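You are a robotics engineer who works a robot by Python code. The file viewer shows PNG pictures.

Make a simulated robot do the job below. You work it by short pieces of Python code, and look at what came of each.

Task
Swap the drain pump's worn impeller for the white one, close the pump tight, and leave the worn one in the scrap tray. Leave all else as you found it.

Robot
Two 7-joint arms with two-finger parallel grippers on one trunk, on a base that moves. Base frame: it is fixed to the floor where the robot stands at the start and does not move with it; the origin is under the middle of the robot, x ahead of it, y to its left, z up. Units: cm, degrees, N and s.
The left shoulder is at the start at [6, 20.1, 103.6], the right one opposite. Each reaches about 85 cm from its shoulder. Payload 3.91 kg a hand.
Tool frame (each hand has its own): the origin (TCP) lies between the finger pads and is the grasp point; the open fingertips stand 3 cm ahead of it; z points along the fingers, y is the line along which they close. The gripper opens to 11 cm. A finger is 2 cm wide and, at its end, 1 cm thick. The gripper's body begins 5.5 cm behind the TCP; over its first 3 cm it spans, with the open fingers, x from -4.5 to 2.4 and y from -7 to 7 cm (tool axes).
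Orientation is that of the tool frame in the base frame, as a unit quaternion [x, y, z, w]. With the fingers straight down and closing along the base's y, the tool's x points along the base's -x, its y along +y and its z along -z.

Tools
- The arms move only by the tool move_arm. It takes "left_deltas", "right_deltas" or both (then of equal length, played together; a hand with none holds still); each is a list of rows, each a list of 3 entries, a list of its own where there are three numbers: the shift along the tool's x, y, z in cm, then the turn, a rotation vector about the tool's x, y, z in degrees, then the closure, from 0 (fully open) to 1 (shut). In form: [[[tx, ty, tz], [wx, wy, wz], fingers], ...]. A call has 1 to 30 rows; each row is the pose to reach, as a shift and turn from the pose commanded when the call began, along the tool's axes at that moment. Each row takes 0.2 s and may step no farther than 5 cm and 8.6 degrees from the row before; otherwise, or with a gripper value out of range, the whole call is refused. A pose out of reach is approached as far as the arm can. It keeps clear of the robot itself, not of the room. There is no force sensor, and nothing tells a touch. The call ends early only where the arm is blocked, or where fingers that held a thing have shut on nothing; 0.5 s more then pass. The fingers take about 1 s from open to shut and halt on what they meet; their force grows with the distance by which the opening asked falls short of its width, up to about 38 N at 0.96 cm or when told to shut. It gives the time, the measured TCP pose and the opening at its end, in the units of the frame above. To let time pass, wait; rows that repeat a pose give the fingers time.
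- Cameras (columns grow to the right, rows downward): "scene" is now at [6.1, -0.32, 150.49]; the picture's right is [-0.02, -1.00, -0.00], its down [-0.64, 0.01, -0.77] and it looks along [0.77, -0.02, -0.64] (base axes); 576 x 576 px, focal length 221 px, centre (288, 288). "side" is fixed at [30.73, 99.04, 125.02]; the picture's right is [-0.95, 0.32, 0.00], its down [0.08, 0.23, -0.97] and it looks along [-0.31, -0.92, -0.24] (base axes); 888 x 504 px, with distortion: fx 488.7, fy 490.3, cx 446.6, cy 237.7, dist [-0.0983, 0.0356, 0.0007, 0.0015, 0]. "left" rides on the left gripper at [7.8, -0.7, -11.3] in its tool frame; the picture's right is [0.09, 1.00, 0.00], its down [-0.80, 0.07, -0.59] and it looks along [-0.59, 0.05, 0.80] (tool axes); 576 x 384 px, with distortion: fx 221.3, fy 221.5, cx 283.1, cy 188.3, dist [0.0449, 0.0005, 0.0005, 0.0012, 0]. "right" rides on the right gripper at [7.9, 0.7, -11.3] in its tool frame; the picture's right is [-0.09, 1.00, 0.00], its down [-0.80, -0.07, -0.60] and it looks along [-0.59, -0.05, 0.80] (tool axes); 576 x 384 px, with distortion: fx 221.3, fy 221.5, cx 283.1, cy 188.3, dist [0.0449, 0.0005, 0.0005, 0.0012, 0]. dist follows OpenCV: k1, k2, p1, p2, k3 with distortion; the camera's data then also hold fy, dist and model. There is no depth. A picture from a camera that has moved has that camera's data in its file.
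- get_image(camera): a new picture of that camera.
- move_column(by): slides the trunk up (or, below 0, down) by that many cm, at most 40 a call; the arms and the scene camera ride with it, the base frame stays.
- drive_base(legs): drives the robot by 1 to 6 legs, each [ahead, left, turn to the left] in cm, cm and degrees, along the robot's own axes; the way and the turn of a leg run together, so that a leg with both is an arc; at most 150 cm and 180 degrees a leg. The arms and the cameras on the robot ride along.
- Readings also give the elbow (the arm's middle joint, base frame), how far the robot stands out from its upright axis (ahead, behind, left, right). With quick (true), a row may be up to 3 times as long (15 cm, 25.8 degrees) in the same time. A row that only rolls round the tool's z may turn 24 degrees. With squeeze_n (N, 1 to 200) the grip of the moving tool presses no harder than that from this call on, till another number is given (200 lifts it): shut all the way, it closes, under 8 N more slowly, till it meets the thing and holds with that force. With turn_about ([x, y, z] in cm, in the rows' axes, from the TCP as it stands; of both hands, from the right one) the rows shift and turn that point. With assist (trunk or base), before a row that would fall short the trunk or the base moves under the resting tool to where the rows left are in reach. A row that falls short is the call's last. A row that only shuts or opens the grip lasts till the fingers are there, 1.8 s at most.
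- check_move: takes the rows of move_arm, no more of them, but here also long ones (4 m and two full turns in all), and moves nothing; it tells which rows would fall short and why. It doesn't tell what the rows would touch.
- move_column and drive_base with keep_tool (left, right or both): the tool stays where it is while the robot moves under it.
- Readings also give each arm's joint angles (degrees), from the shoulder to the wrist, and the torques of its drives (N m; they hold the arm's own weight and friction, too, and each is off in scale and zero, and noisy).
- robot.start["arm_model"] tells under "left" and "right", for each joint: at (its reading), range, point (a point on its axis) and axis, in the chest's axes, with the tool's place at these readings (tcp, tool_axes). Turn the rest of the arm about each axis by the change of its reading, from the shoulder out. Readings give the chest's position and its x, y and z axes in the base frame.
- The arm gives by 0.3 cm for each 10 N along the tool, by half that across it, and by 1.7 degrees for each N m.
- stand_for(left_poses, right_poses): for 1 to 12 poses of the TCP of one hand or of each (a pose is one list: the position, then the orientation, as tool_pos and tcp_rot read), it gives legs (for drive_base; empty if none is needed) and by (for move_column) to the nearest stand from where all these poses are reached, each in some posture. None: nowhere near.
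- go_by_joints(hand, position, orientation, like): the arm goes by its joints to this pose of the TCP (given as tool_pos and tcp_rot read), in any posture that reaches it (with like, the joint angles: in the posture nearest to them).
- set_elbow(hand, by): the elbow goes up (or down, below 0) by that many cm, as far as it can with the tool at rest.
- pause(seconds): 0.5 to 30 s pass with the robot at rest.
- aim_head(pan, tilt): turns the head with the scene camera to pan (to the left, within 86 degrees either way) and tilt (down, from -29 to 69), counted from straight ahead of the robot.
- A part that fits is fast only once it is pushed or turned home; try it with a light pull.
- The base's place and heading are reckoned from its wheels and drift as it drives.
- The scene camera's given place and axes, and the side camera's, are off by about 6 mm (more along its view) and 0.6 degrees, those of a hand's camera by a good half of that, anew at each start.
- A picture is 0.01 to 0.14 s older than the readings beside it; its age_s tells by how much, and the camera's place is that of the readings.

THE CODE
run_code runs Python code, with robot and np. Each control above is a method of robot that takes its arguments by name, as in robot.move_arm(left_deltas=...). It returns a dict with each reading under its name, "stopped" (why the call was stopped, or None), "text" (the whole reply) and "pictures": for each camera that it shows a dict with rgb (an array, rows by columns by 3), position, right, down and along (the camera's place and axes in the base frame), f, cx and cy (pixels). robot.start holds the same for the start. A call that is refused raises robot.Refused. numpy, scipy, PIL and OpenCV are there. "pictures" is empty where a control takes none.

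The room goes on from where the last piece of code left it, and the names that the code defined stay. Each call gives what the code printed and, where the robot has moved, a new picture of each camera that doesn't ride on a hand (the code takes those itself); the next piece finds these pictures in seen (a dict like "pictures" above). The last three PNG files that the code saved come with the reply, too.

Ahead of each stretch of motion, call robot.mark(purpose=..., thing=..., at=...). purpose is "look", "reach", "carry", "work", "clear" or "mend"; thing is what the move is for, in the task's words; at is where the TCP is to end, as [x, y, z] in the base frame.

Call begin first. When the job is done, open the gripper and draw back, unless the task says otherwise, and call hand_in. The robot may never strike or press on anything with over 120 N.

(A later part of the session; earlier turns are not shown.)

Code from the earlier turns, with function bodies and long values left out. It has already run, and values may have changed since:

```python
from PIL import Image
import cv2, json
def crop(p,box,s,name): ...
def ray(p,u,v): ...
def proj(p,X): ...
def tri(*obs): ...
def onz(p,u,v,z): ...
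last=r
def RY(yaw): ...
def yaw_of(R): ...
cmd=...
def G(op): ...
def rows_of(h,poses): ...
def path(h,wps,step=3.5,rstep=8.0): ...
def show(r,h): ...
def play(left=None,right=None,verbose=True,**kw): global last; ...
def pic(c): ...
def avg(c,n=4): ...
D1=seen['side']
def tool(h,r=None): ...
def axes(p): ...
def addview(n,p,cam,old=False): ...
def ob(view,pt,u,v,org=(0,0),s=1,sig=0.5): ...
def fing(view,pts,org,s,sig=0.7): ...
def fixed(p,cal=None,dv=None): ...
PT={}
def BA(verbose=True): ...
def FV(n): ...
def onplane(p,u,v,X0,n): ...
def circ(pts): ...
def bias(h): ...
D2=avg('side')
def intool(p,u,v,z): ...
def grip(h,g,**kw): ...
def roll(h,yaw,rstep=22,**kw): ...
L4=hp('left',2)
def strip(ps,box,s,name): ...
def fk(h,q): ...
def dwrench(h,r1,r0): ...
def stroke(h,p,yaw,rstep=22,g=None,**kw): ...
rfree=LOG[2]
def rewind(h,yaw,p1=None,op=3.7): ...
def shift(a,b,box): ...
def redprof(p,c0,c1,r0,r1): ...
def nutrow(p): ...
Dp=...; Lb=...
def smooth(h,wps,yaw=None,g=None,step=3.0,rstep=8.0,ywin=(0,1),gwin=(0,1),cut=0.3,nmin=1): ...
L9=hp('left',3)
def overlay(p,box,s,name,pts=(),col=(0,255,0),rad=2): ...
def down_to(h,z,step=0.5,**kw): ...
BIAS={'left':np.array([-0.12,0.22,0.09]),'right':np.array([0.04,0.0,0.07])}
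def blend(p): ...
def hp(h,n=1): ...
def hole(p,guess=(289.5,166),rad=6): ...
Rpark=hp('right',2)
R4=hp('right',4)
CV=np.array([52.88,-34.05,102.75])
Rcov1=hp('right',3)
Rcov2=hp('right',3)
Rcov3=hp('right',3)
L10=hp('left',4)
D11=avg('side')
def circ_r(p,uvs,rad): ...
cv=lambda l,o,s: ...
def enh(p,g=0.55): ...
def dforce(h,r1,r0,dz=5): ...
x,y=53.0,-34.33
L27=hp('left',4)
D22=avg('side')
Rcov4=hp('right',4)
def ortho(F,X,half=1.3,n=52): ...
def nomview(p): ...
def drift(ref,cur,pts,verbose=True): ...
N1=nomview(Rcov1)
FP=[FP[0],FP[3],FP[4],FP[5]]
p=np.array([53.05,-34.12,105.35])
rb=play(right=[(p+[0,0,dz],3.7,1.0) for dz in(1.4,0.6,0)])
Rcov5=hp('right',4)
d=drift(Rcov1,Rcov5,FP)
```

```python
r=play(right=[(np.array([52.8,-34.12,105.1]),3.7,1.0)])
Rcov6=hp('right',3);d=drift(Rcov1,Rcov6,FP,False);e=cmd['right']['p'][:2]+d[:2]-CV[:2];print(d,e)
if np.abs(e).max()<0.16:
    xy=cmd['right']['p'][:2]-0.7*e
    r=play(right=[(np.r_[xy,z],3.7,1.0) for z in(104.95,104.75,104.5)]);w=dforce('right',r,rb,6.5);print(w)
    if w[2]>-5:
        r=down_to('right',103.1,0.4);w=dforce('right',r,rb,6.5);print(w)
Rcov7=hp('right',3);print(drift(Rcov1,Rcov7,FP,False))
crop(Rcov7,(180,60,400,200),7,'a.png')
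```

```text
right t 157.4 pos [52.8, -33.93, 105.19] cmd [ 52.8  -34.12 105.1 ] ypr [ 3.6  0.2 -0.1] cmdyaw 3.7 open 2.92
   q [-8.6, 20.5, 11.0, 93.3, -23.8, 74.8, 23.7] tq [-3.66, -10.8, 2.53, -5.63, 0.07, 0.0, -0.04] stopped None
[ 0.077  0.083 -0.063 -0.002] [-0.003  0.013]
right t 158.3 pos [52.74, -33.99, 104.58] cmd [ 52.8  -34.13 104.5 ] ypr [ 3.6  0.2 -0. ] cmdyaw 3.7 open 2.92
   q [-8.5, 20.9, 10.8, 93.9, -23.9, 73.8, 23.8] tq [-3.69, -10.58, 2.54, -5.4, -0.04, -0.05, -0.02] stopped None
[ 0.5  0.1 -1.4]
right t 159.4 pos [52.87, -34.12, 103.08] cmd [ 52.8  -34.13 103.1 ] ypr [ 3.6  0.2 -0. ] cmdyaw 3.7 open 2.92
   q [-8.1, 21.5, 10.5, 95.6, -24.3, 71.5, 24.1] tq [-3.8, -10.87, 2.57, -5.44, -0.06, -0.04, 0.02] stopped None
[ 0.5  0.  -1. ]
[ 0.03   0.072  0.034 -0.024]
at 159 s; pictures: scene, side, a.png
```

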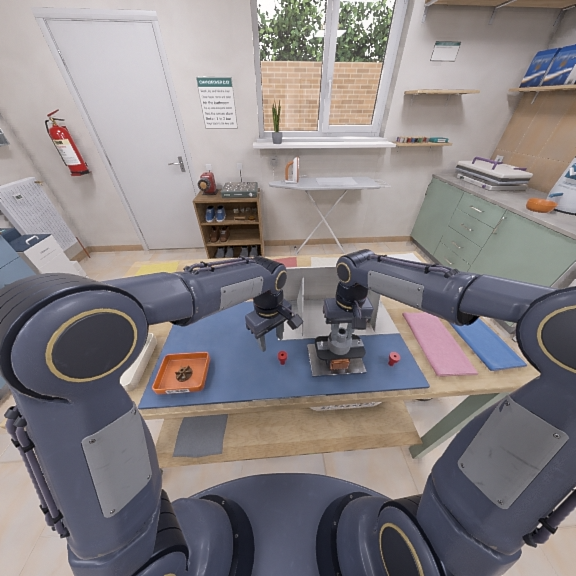

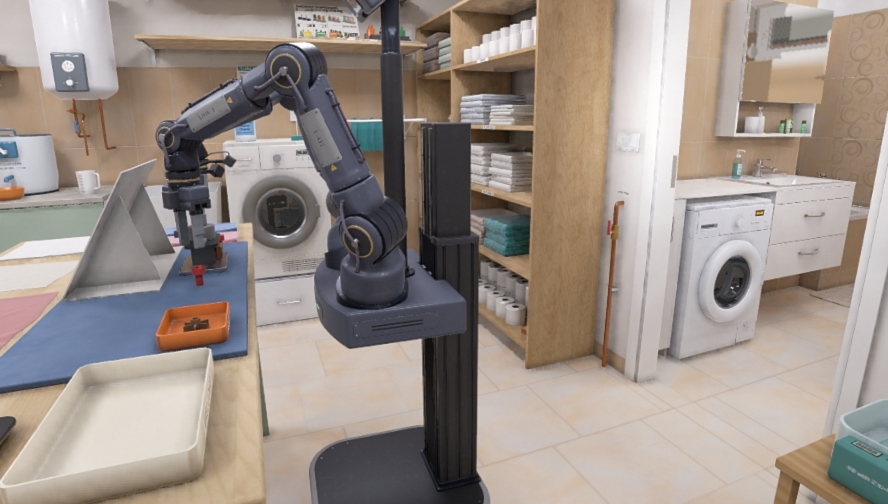

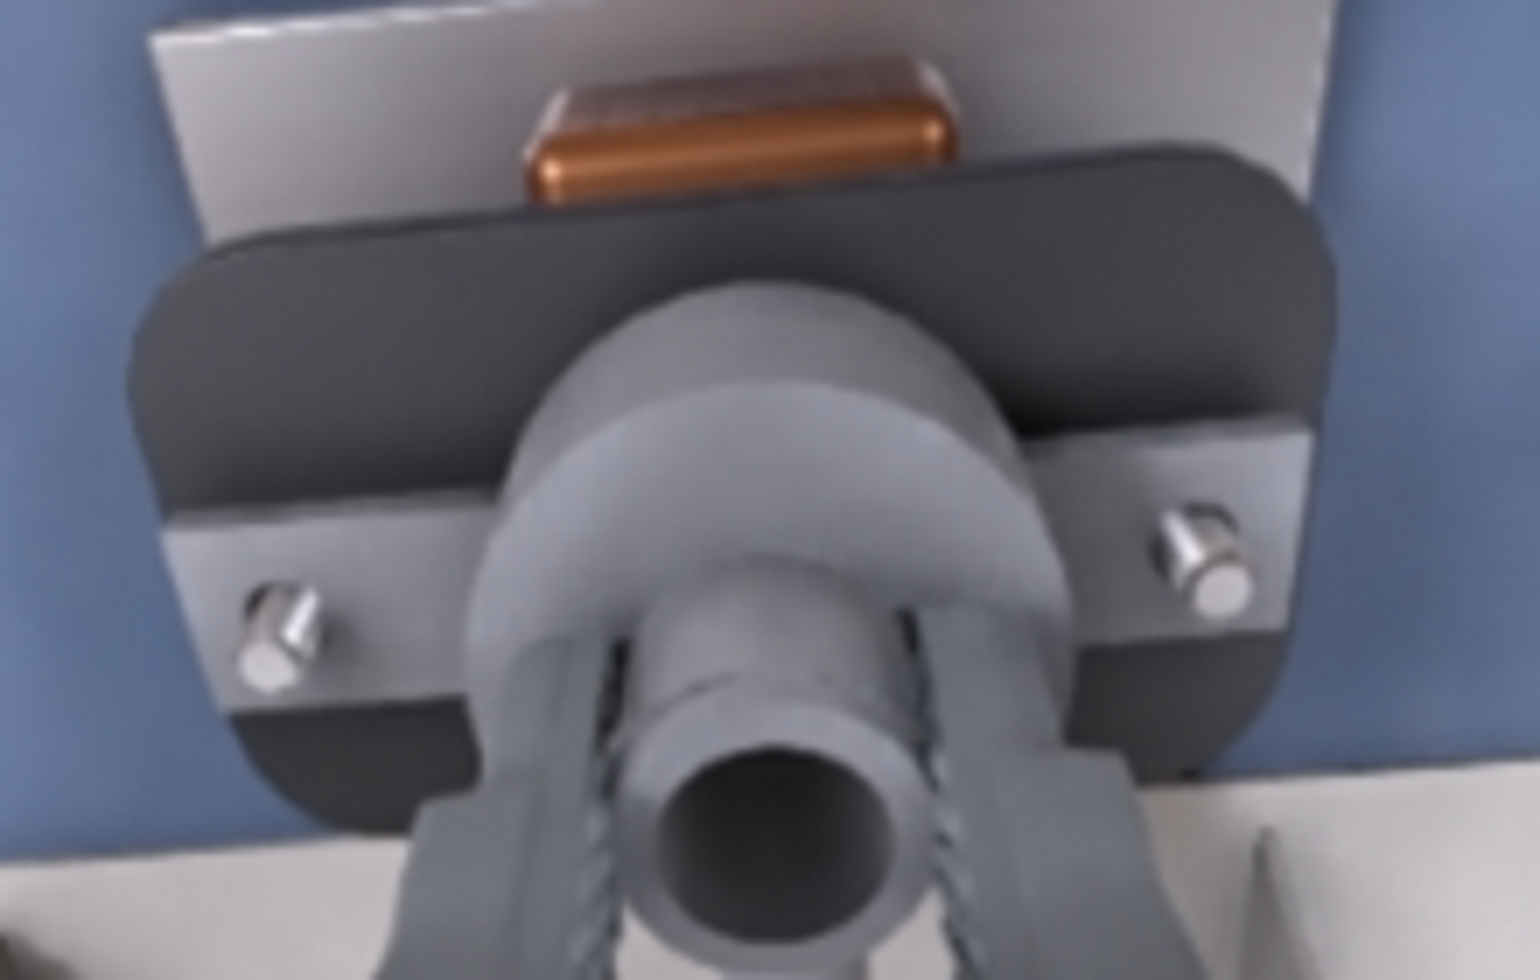

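```python
r0=last
r=down_to('right',102.4,0.25);print(dforce('right',r,r0,6.5))
Rcov8=hp('right',3);print('studs vs first seat',shift(Rcov1,Rcov8,(208,140,230,163)),shift(Rcov1,Rcov8,(342,129,364,152)))
assert np.abs(shift(Rcov1,Rcov8,(208,140,230,163))[0]).max()<1.5
robot.mark(purpose="clear",thing="pump cover",at=[52.85,-34.05,106])
p=cmd['right']['p'].copy();p[2]=102.7
play(right=[(p,3.7,1.0),(p,3.7,G(5))]+[(np.array([52.85,-34.05,z]),3.7,G(5)) for z in(104.2,106)])
Rcov9=hp('right',3)
Image.fromarray(np.vstack([np.array(Image.fromarray(p['rgb']).crop((190,70,390,180)).resize((1200,660),Image.BICUBIC)) for p in(R4,Rcov9)])).save('a.png')
PR=onz(nomview(Rpark),220+273/4,90+234/4,93.25)-BIAS['right'];print(PR)
robot.mark(purpose="reach",thing="left red nut of the pump",at=[52,-18,94.95])
r=play(right=smooth('right',[(52.5,-36,108),(PR[0],PR[1],106),(PR[0],PR[1],97.6)],yaw=60,step=3.5,cut=0.45),
       left=smooth('left',[(52,-18,100),(52,-18,97.6)],nmin=6))
Ln=hp('left',3);Rn=hp('right',3)
strip([Ln,Rn],(220,90,360,220),6,'b.png')
print(intool(Ln,*hole(Ln,(290,149),5),4.4),intool(Rn,*hole(Rn,(289,152),5),4.4))
```

```text
right t 160.2 pos [52.94, -33.88, 102.8] cmd [ 52.8  -34.13 102.4 ] ypr [ 3.7  0.1 -0. ] cmdyaw 3.7 open 2.92
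   q [-8.0, 21.8, 10.4, 95.9, -24.4, 70.8, 24.1] tq [-3.36, -6.65, 1.3, -3.05, -0.26, -0.24, 0.17] stopped None
[  1.   -0.  -10.3]
studs vs first seat (array([-0.8 ,  0.34]), 0.977) (array([-1.03,  0.33]), 0.97)
right t 161.8 pos [52.78, -33.88, 106.21] cmd [ 52.85 -34.05 106.  ] ypr [ 3.7  0.1 -0. ] cmdyaw 3.7 open 5.01
   q [-9.1, 20.0, 11.0, 92.1, -23.3, 76.5, 23.4] tq [-3.91, -9.8, 2.62, -5.77, 0.01, 0.05, 0.02] stopped None
[ 51.17 -50.9   93.18]
left t 164.3 pos [51.97, -17.71, 97.72] cmd [ 52.  -18.   97.6] ypr [40.   0.1  0.1] cmdyaw 40.0 open 4.87
   q [-43.0, 37.8, -16.0, 92.8, -8.8, 60.9, 74.1] tq [-3.32, -11.08, 1.1, -5.05, 0.13, 0.05, 0.06] stopped None
right t 164.3 pos [51.09, -50.7, 97.53] cmd [ 51.17 -50.9   97.6 ] ypr [60.2  0.3 -0.2] cmdyaw 60.0 open 5.01
   q [16.1, 17.2, 7.7, 100.5, -25.5, 61.8, -56.7] tq [-4.08, -11.78, 2.5, -4.81, -0.07, -0.01, 0.05] stopped None
[ 0.05793873 -0.04347968  4.4       ] [0.01762294 0.15026447 4.4       ]
at 164 s; pictures: scene, side, a.png, b.png
```

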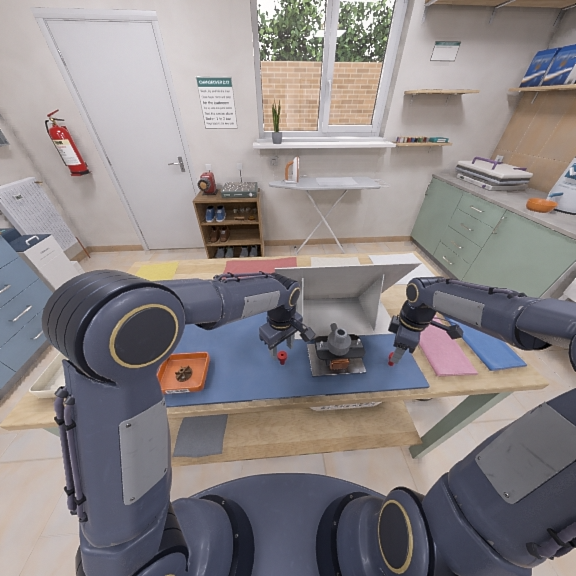

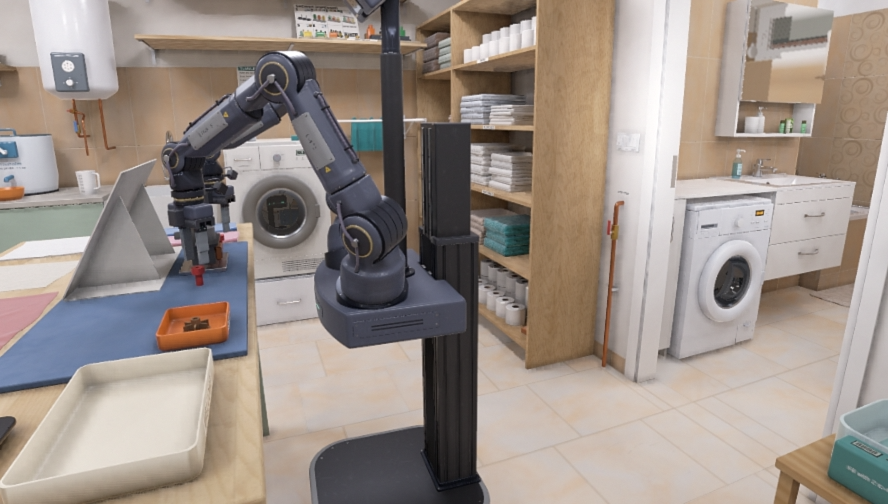

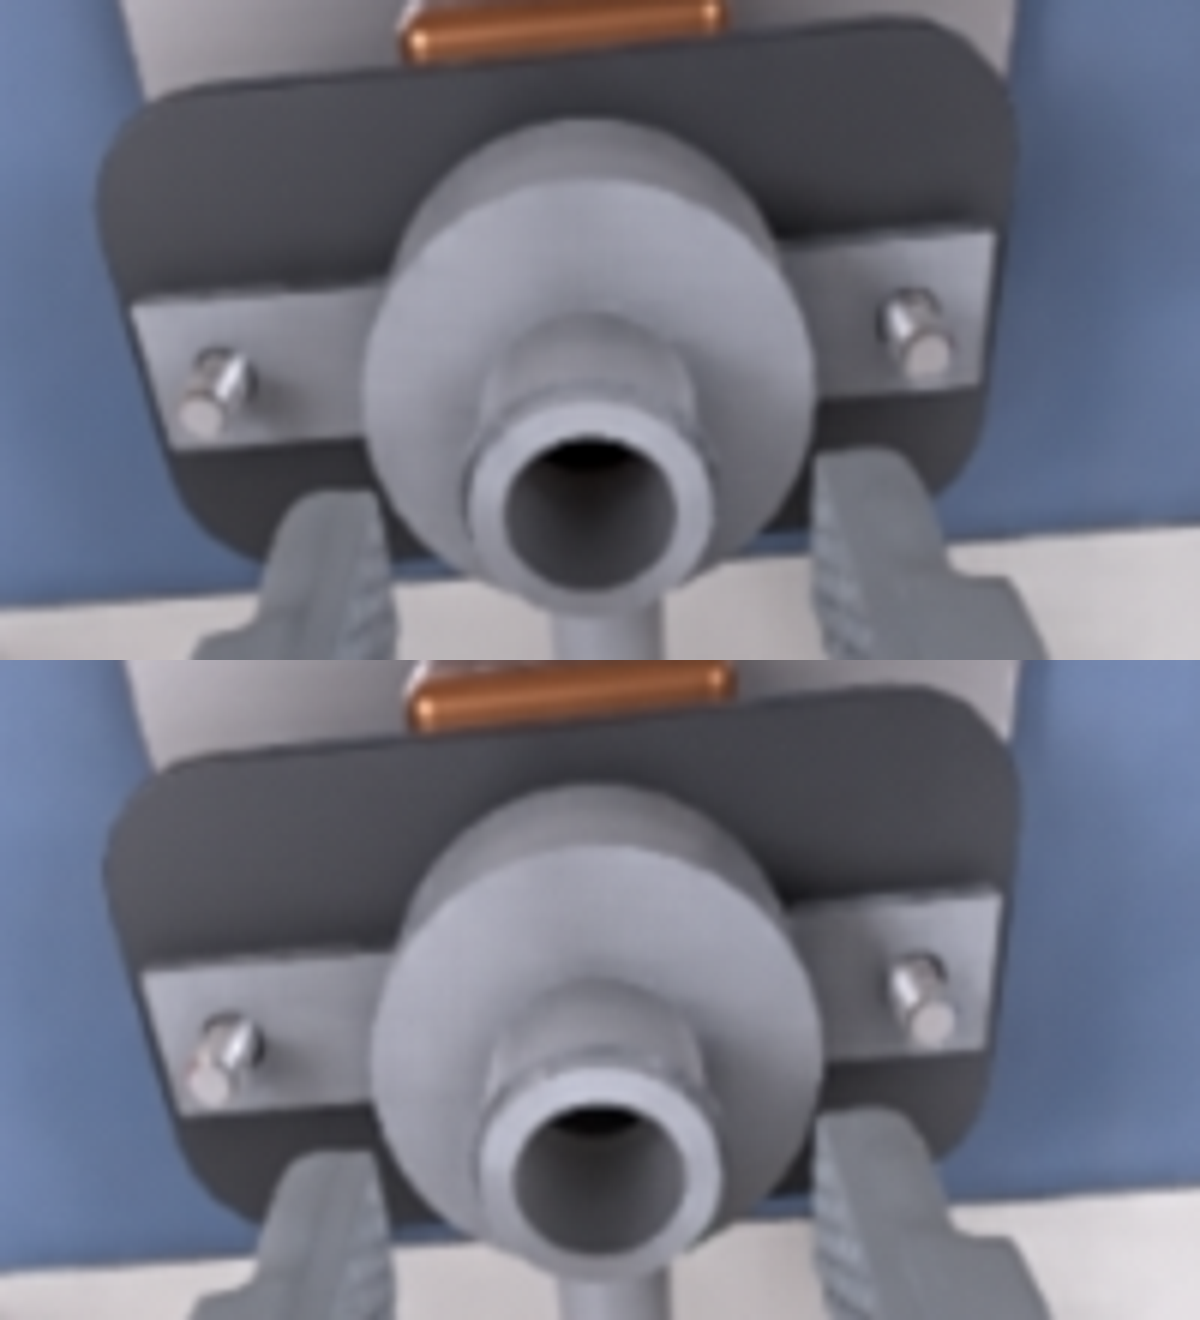

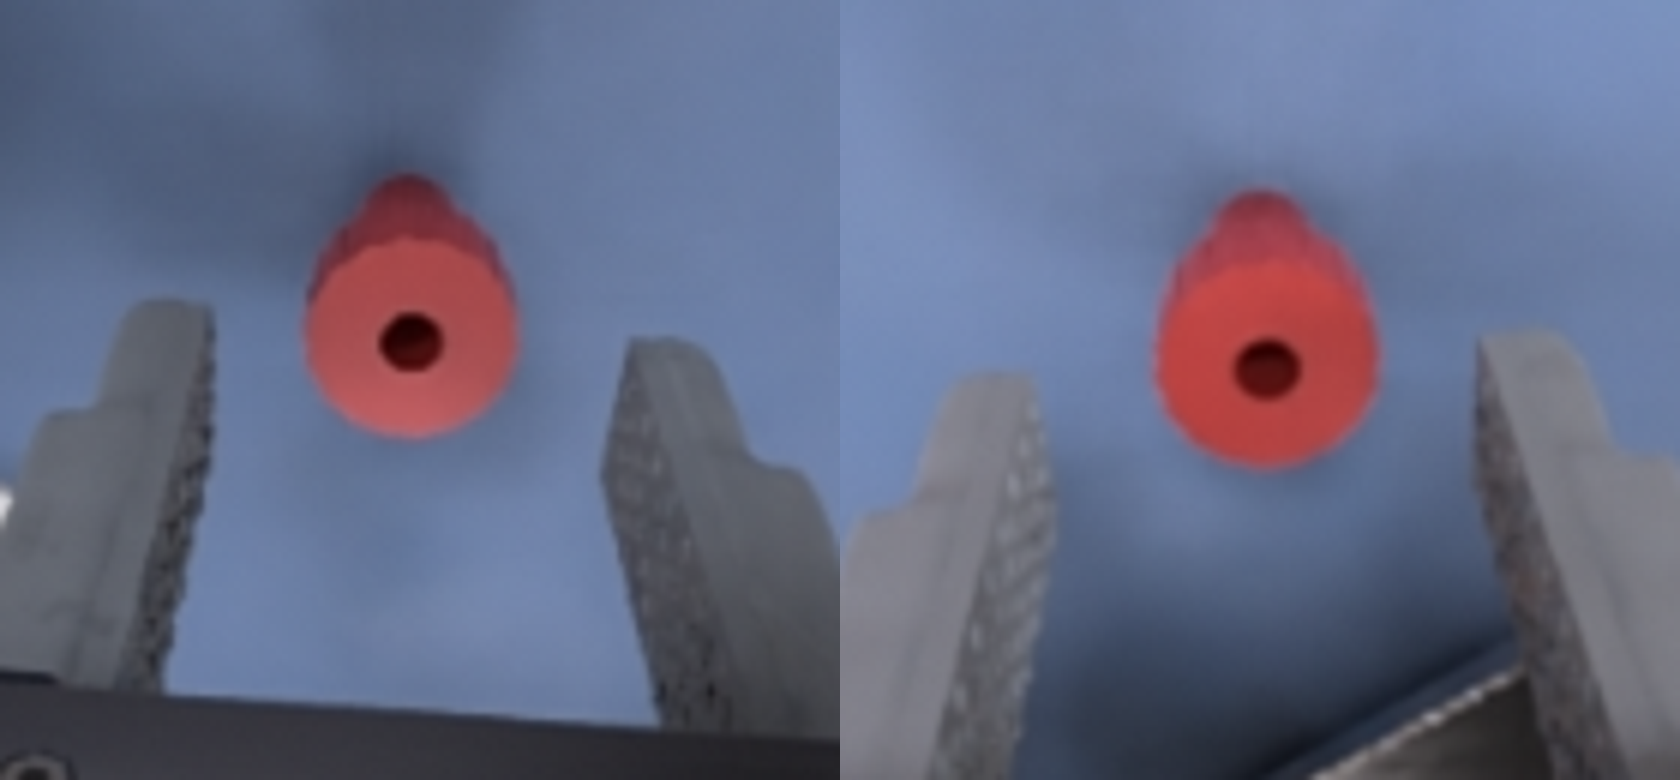

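```python
pl=cmd['left']['p']+RY(40).apply([0.06,-0.04,0]);pl[2]=94.97
pr=cmd['right']['p']+RY(60).apply([0.02,0.15,0]);pr[2]=95.02
robot.mark(purpose="reach",thing="red nuts of the pump",at=list(pl))
r=play(left=[(pl+[0,0,dz],40,G(o)) for dz,o in((1.7,4.5),(0.7,4.0),(0,4.0))],right=[(pr+[0,0,dz],60,G(o)) for dz,o in((1.7,4.5),(0.7,4.0),(0,4.0))])
Ln=hp('left',3);Rn=hp('right',3)
el=intool(Ln,*hole(Ln),1.77);er=intool(Rn,*hole(Rn),1.8);print(el,er)
sl=[];sr=[]
if max(np.abs(el[:2]).max(),np.abs(er[:2]).max())>0.1:
    pl=pl+RY(40).apply([el[0],el[1],0])*0.8;pr=pr+RY(60).apply([er[0],er[1],0])*0.8
    sl=[(pl,40,G(4))];sr=[(pr,60,G(4))]
r=play(left=sl+[(pl,40,1.0)],right=sr+[(pr,60,1.0)])
Ln=hp('left',3);Rn=hp('right',3)
el=intool(Ln,*hole(Ln),1.77);er=intool(Rn,*hole(Rn),1.8);print(el,er,hole(Ln),hole(Rn),hole(L9))
strip([L9,Ln,Rn],(245,110,335,200),6,'a.png')
```

```text
left t 165.4 pos [51.84, -17.75, 95.06] cmd [ 51.98 -18.07  94.97] ypr [39.9  0.2  0.3] cmdyaw 40 open 3.94
   q [-42.1, 40.2, -15.9, 94.5, -8.7, 56.7, 74.2] tq [-3.31, -11.6, 1.0, -4.76, 0.11, 0.01, 0.02] stopped None
right t 165.4 pos [51.03, -50.76, 94.9] cmd [ 51.03 -50.84  95.02] ypr [60.3 -0.  -0.3] cmdyaw 60 open 4.03
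   q [16.9, 18.9, 6.9, 103.0, -26.6, 57.1, -56.0] tq [-4.05, -11.79, 2.34, -4.59, -0.08, -0.08, 0.05] stopped None
[-0.05033604  0.05441614  1.77      ] [-0.02471946  0.04469295  1.8       ]
left t 166.1 pos [51.79, -17.86, 95.08] cmd [ 51.98 -18.07  94.97] ypr [39.9  0.4  0.4] cmdyaw 40 open 2.67
   q [-42.1, 40.3, -16.0, 94.5, -8.7, 56.7, 74.2] tq [-3.51, -11.36, 1.05, -4.87, 0.14, 0.07, 0.07] stopped None
right t 166.1 pos [51.03, -50.73, 94.92] cmd [ 51.03 -50.84  95.02] ypr [60.3  0.  -0.2] cmdyaw 60 open 2.69
   q [16.9, 18.9, 6.9, 103.0, -26.5, 57.2, -56.0] tq [-3.56, -11.35, 2.29, -4.75, -0.05, 0.04, 0.01] stopped None
[-0.07204982 -0.00875152  1.77      ] [-7.42792018e-04  3.85599821e-02  1.80000000e+00] [289.17650841 165.45047383] [290.45662521 169.85912173] [289.24395892 163.86558598]
at 166 s; pictures: scene, side, a.png
```

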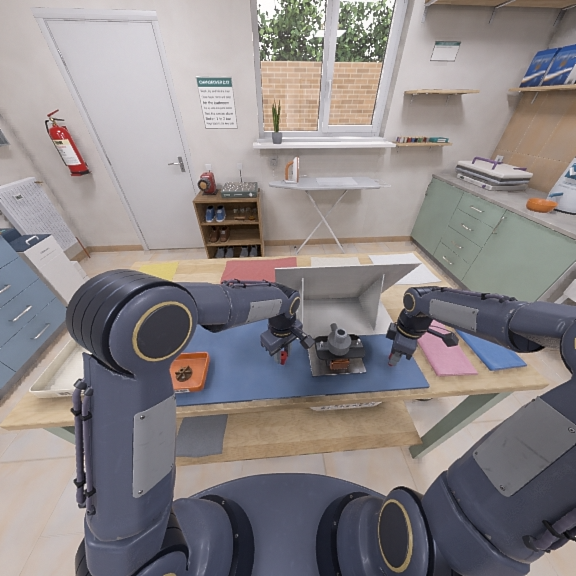

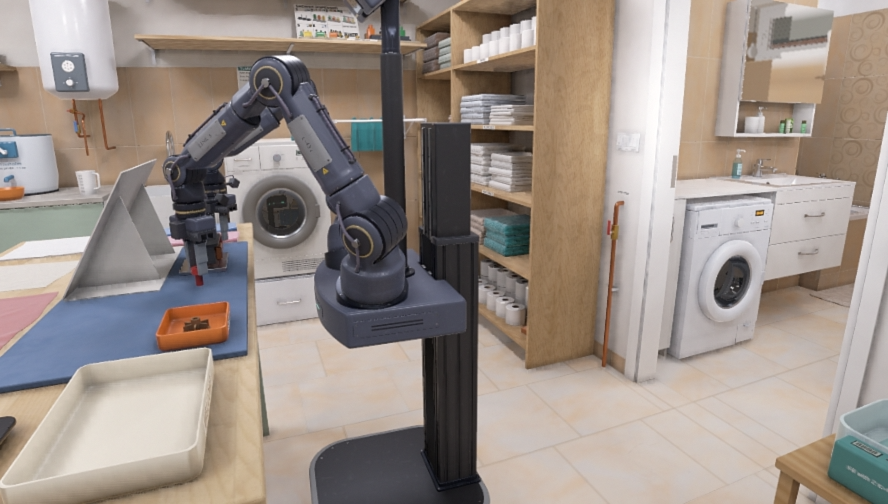

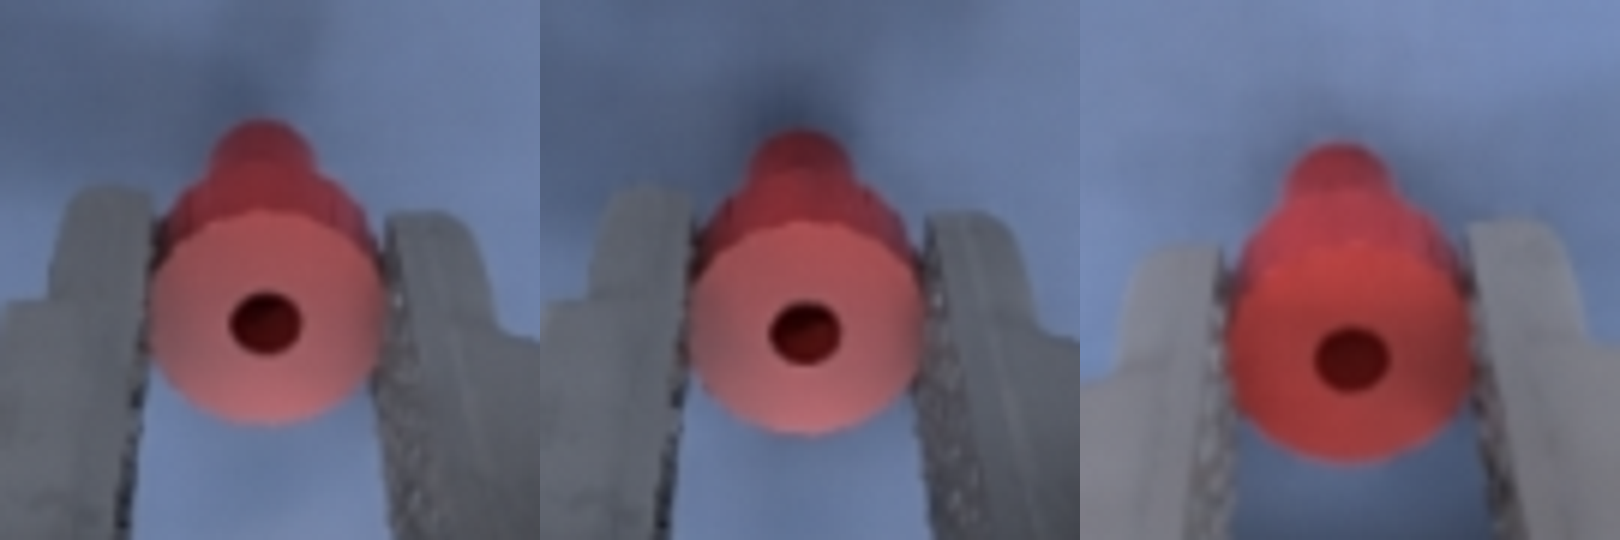

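```python
LrefN=Lb;print(LrefN['cmd'])
TL=np.array([52.53+0.07,-29.08-0.085])
robot.mark(purpose="carry",thing="left red nut of the pump",at=[52.5,-29,103.1])
p=cmd['left']['p']
rb=play(left=smooth('left',[(p[0],p[1],105),(TL[0],TL[1],107.3),(TL[0],TL[1],104.75)],yaw=130,step=2.8,ywin=(0.1,0.9),cut=0.4))
L30=hp('left',3)
FL=[PT['pBL'],PT['pFR'],PT['eBL'],PT['eFL'],PT['inlet']+[0,1.3,0],PT['inlet']+[1.3,0,0]]
d=drift(LrefN,L30,FL);print(d)
overlay(nomview(LrefN),(130,0,500,220),4,'a.png',FL);overlay(nomview(L30),(130,0,500,220),4,'b.png',FL+[PT['studL']])
D30=avg('side');strip([Dp,D30],(175,200,230,260),12,'c.png');print(hole(L30))
```

```text
(array([ 52.53, -29.08, 103.41]), np.float64(130.0))
left t 169.4 pos [52.59, -28.92, 104.65] cmd [ 52.6  -29.16 104.75] ypr [ 1.299e+02  4.000e-01 -1.000e-01] cmdyaw 130.0 open 2.67
   q [-61.1, 50.5, -33.7, 68.9, 9.5, 78.5, 162.3] tq [-3.11, -13.87, -0.64, -5.6, 0.08, -0.07, 0.01] stopped None
    [ 57.8 -25.7  90.1] [ 0.041 -0.145] 0.992
    [ 53.7 -27.7  96.5] [-0.056 -0.136] 0.919
    [ 51.2 -27.9  96.5] [-0.55   0.496] 0.97
    [ 52.9 -32.7 102.2] [-0.126 -0.166] 0.968
    [ 54.2 -34.  102.2] [-0.135 -0.17 ] 0.938
[-0.027  0.169 -0.744  0.688]
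[289.32691635 165.48967448]
at 169 s; pictures: scene, side, a.png, b.png, c.png
```

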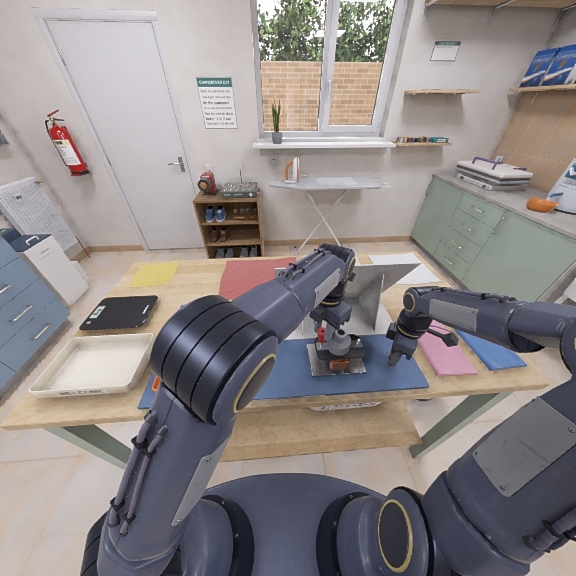

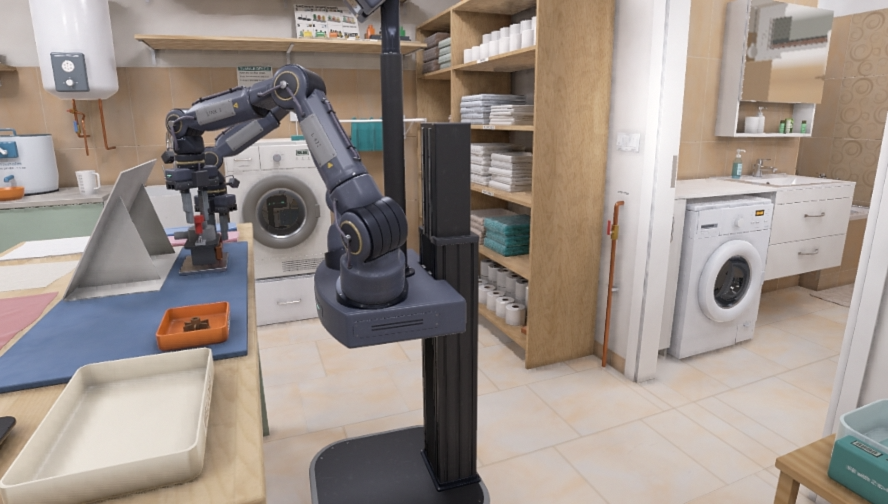

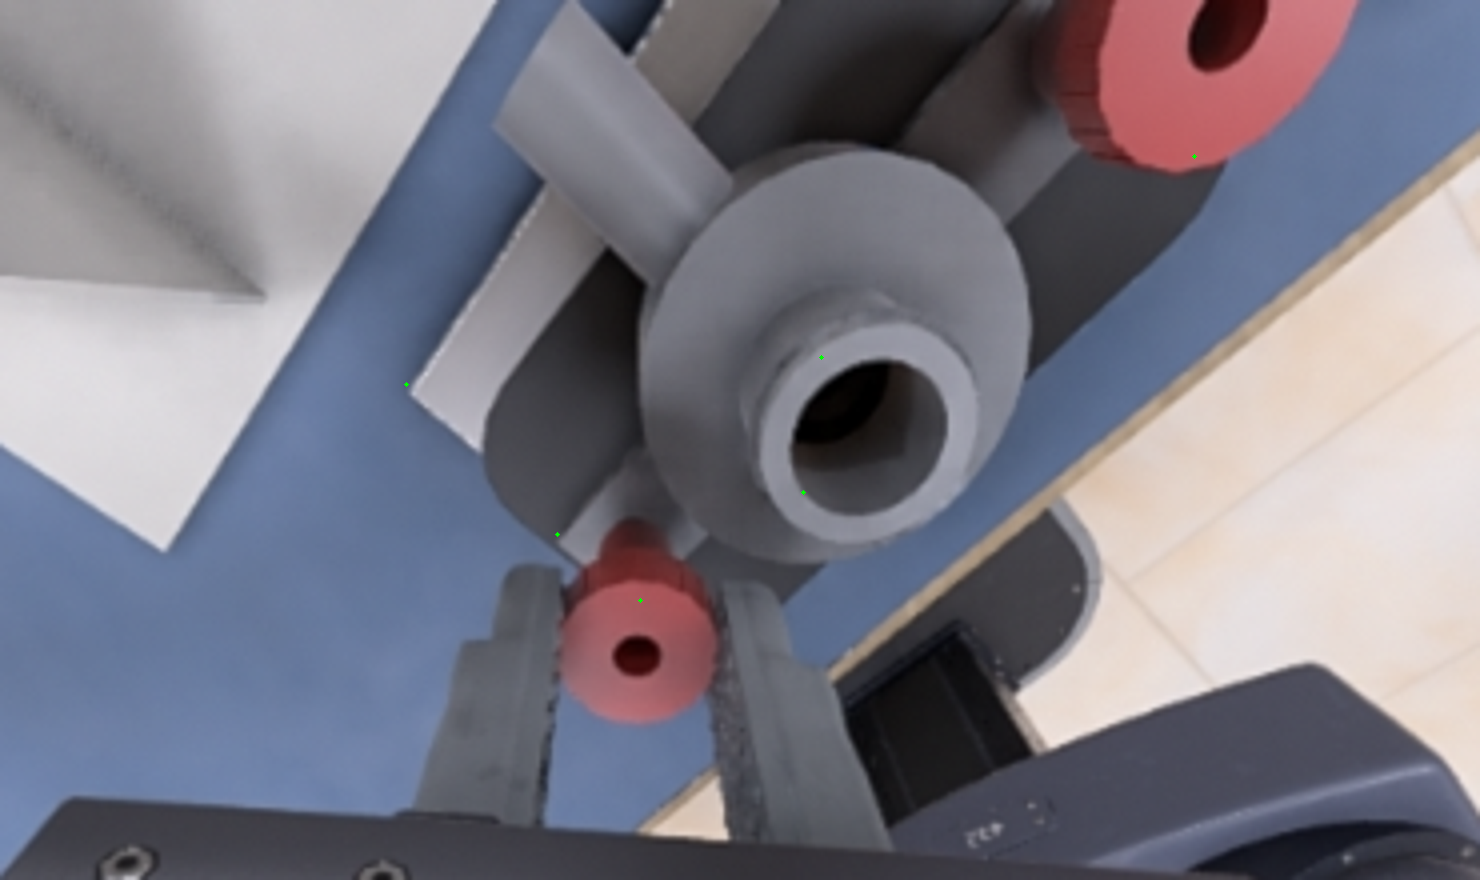

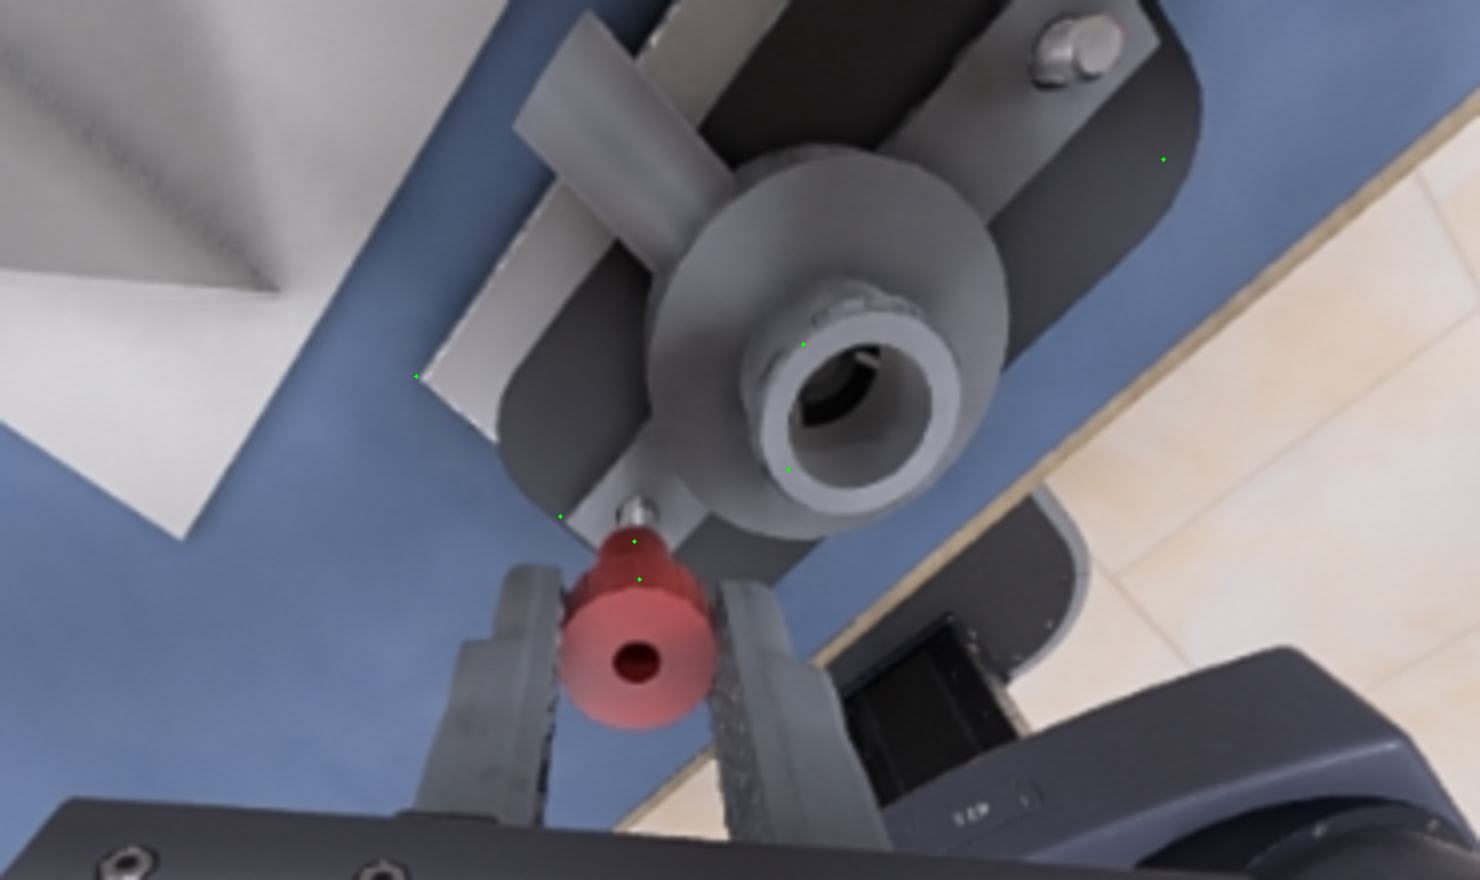

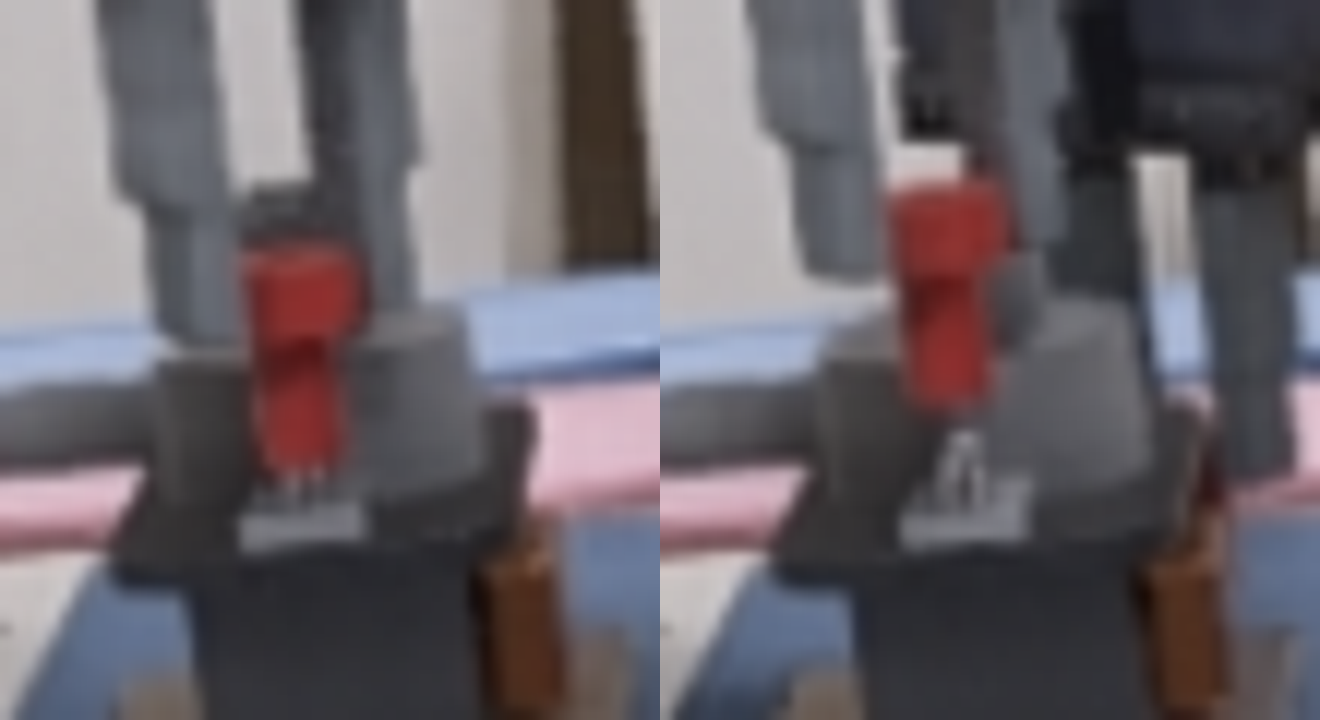

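```python
FL=[PT['pBL'],PT['eBL'],PT['inlet']+[0,1.3,0],PT['inlet']+[1.3,0,0]]
xy=TL+[-0.08,-0.14]
r=play(left=[(np.r_[xy,z],130,1.0) for z in(104.55,104.35,104.15,103.95)]);w=dforce('left',r,rb,6.2);print(w)
if w[2]>-4:
    r=down_to('left',103.3,0.25);w=dforce('left',r,rb,6.2);print(w)
L31=hp('left',3);print(drift(LrefN,L31,FL),hole(L31))
D31=avg('side');strip([Dp,D31],(175,200,230,260),12,'c.png')
```

```text
left t 170.5 pos [52.48, -29.13, 103.85] cmd [ 52.52 -29.3  103.95] ypr [ 1.298e+02  3.000e-01 -1.000e-01] cmdyaw 130 open 2.67
   q [-61.2, 51.0, -33.5, 69.7, 9.7, 77.2, 162.3] tq [-2.96, -13.18, -0.66, -5.7, 0.14, -0.05, 0.05] stopped None
[-0.  -0.1 -0.6]
left t 171.5 pos [52.44, -29.06, 103.16] cmd [ 52.52 -29.3  103.3 ] ypr [ 1.297e+02 -1.000e-01 -2.000e-01] cmdyaw 130.0 open 2.67
   q [-61.3, 51.1, -33.5, 70.8, 9.7, 75.8, 162.2] tq [-3.98, -12.56, -0.11, -4.75, 0.42, 0.46, 0.06] stopped None
[-2.3 -0.1 -1.4]
    [ 57.8 -25.7  90.1] [-0.028 -0.045] 0.992
    [ 53.7 -27.7  96.5] [-0.072 -0.084] 0.963
    [ 52.9 -32.7 102.2] [-0.105 -0.113] 0.97
    [ 54.2 -34.  102.2] [-0.112 -0.107] 0.944
[ 0.041  0.118 -0.154  0.059] [289.31530768 165.54212578]
at 172 s; pictures: scene, side, c.png
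```

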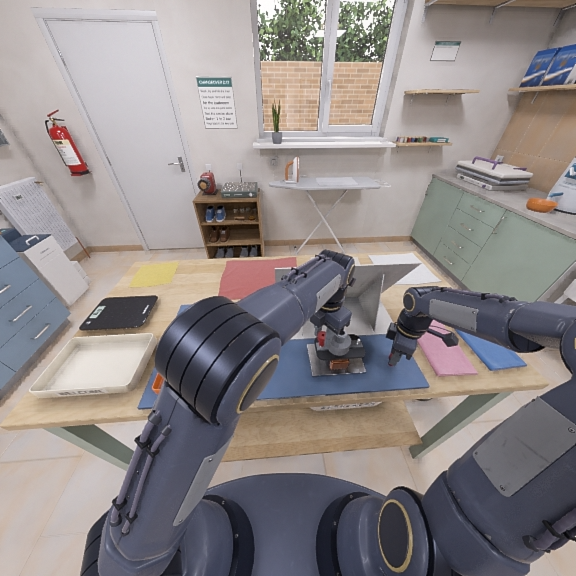

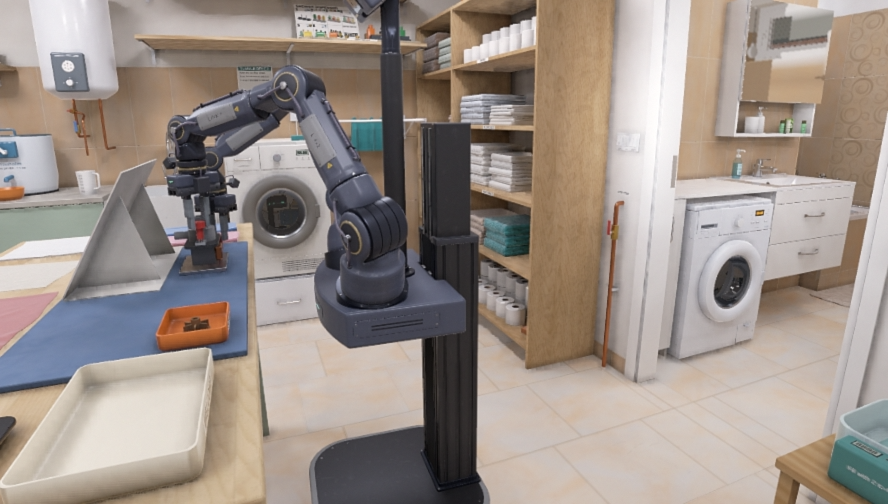

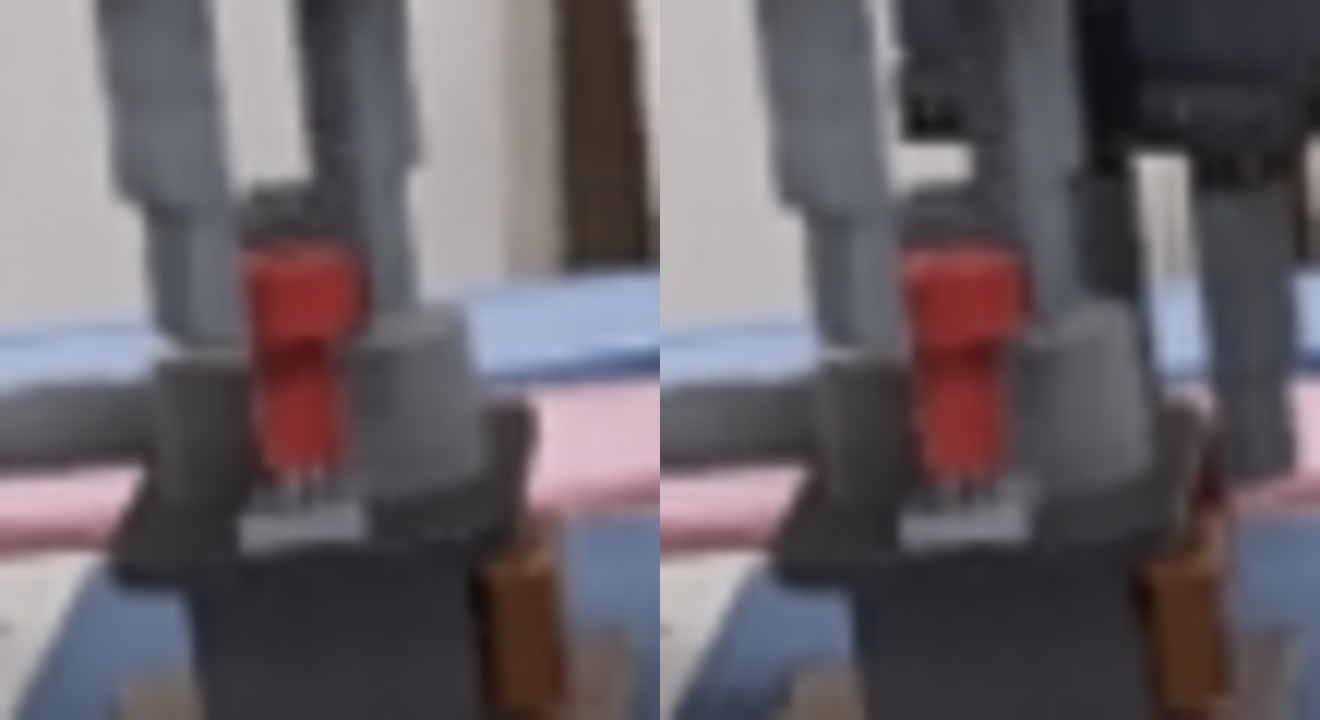

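```python
robot.mark(purpose="work",thing="left red nut of the pump",at=[52.5,-29,102.6])
r=play(left=[(np.array([52.56,-29.25,z]),130,1.0) for z in(103.05,102.8)]);print(dforce('left',r,rb,6.2))
Da=avg('side');print(nutrow(D31),nutrow(Da))
r=stroke('left',[52.57,-29.16,102.72],-155,rstep=20);onL=285
Db=avg('side');L32=hp('left',3);print(nutrow(Db),hole(L32),'first seat',nutrow(D1),nutrow(D2));print(dforce('left',r,rfree,6.2))
strip([Da,Db,D2],(180,210,225,255),12,'c.png');strip([L4,L32],(220,90,360,220),6,'a.png')
```

```text
left t 172.1 pos [52.45, -28.97, 103.05] cmd [ 52.56 -29.25 102.8 ] ypr [ 1.297e+02  0.000e+00 -1.000e-01] cmdyaw 130 open 2.67
   q [-61.1, 51.3, -33.4, 70.8, 9.8, 75.6, 162.1] tq [-2.69, -11.15, 0.12, -4.72, 0.4, 0.18, 0.0] stopped None
[-1.2 -0.6 -4.2]
229.49 230.63
left t 175.5 pos [52.59, -28.93, 103.07] cmd [ 52.57 -29.16 102.72] ypr [-1.549e+02 -1.000e-01  1.000e-01] cmdyaw -155.0 open 2.67
   q [-26.6, 50.5, 30.1, 71.0, -36.0, 82.1, -93.7] tq [-3.85, -12.14, 3.49, -3.69, 0.42, 0.26, -0.01] stopped None
235.5 [289.34132137 165.44405194] first seat 231.76 236.02
[-1.5  0.1 -3.2]
at 176 s; pictures: scene, side, c.png, a.png
```

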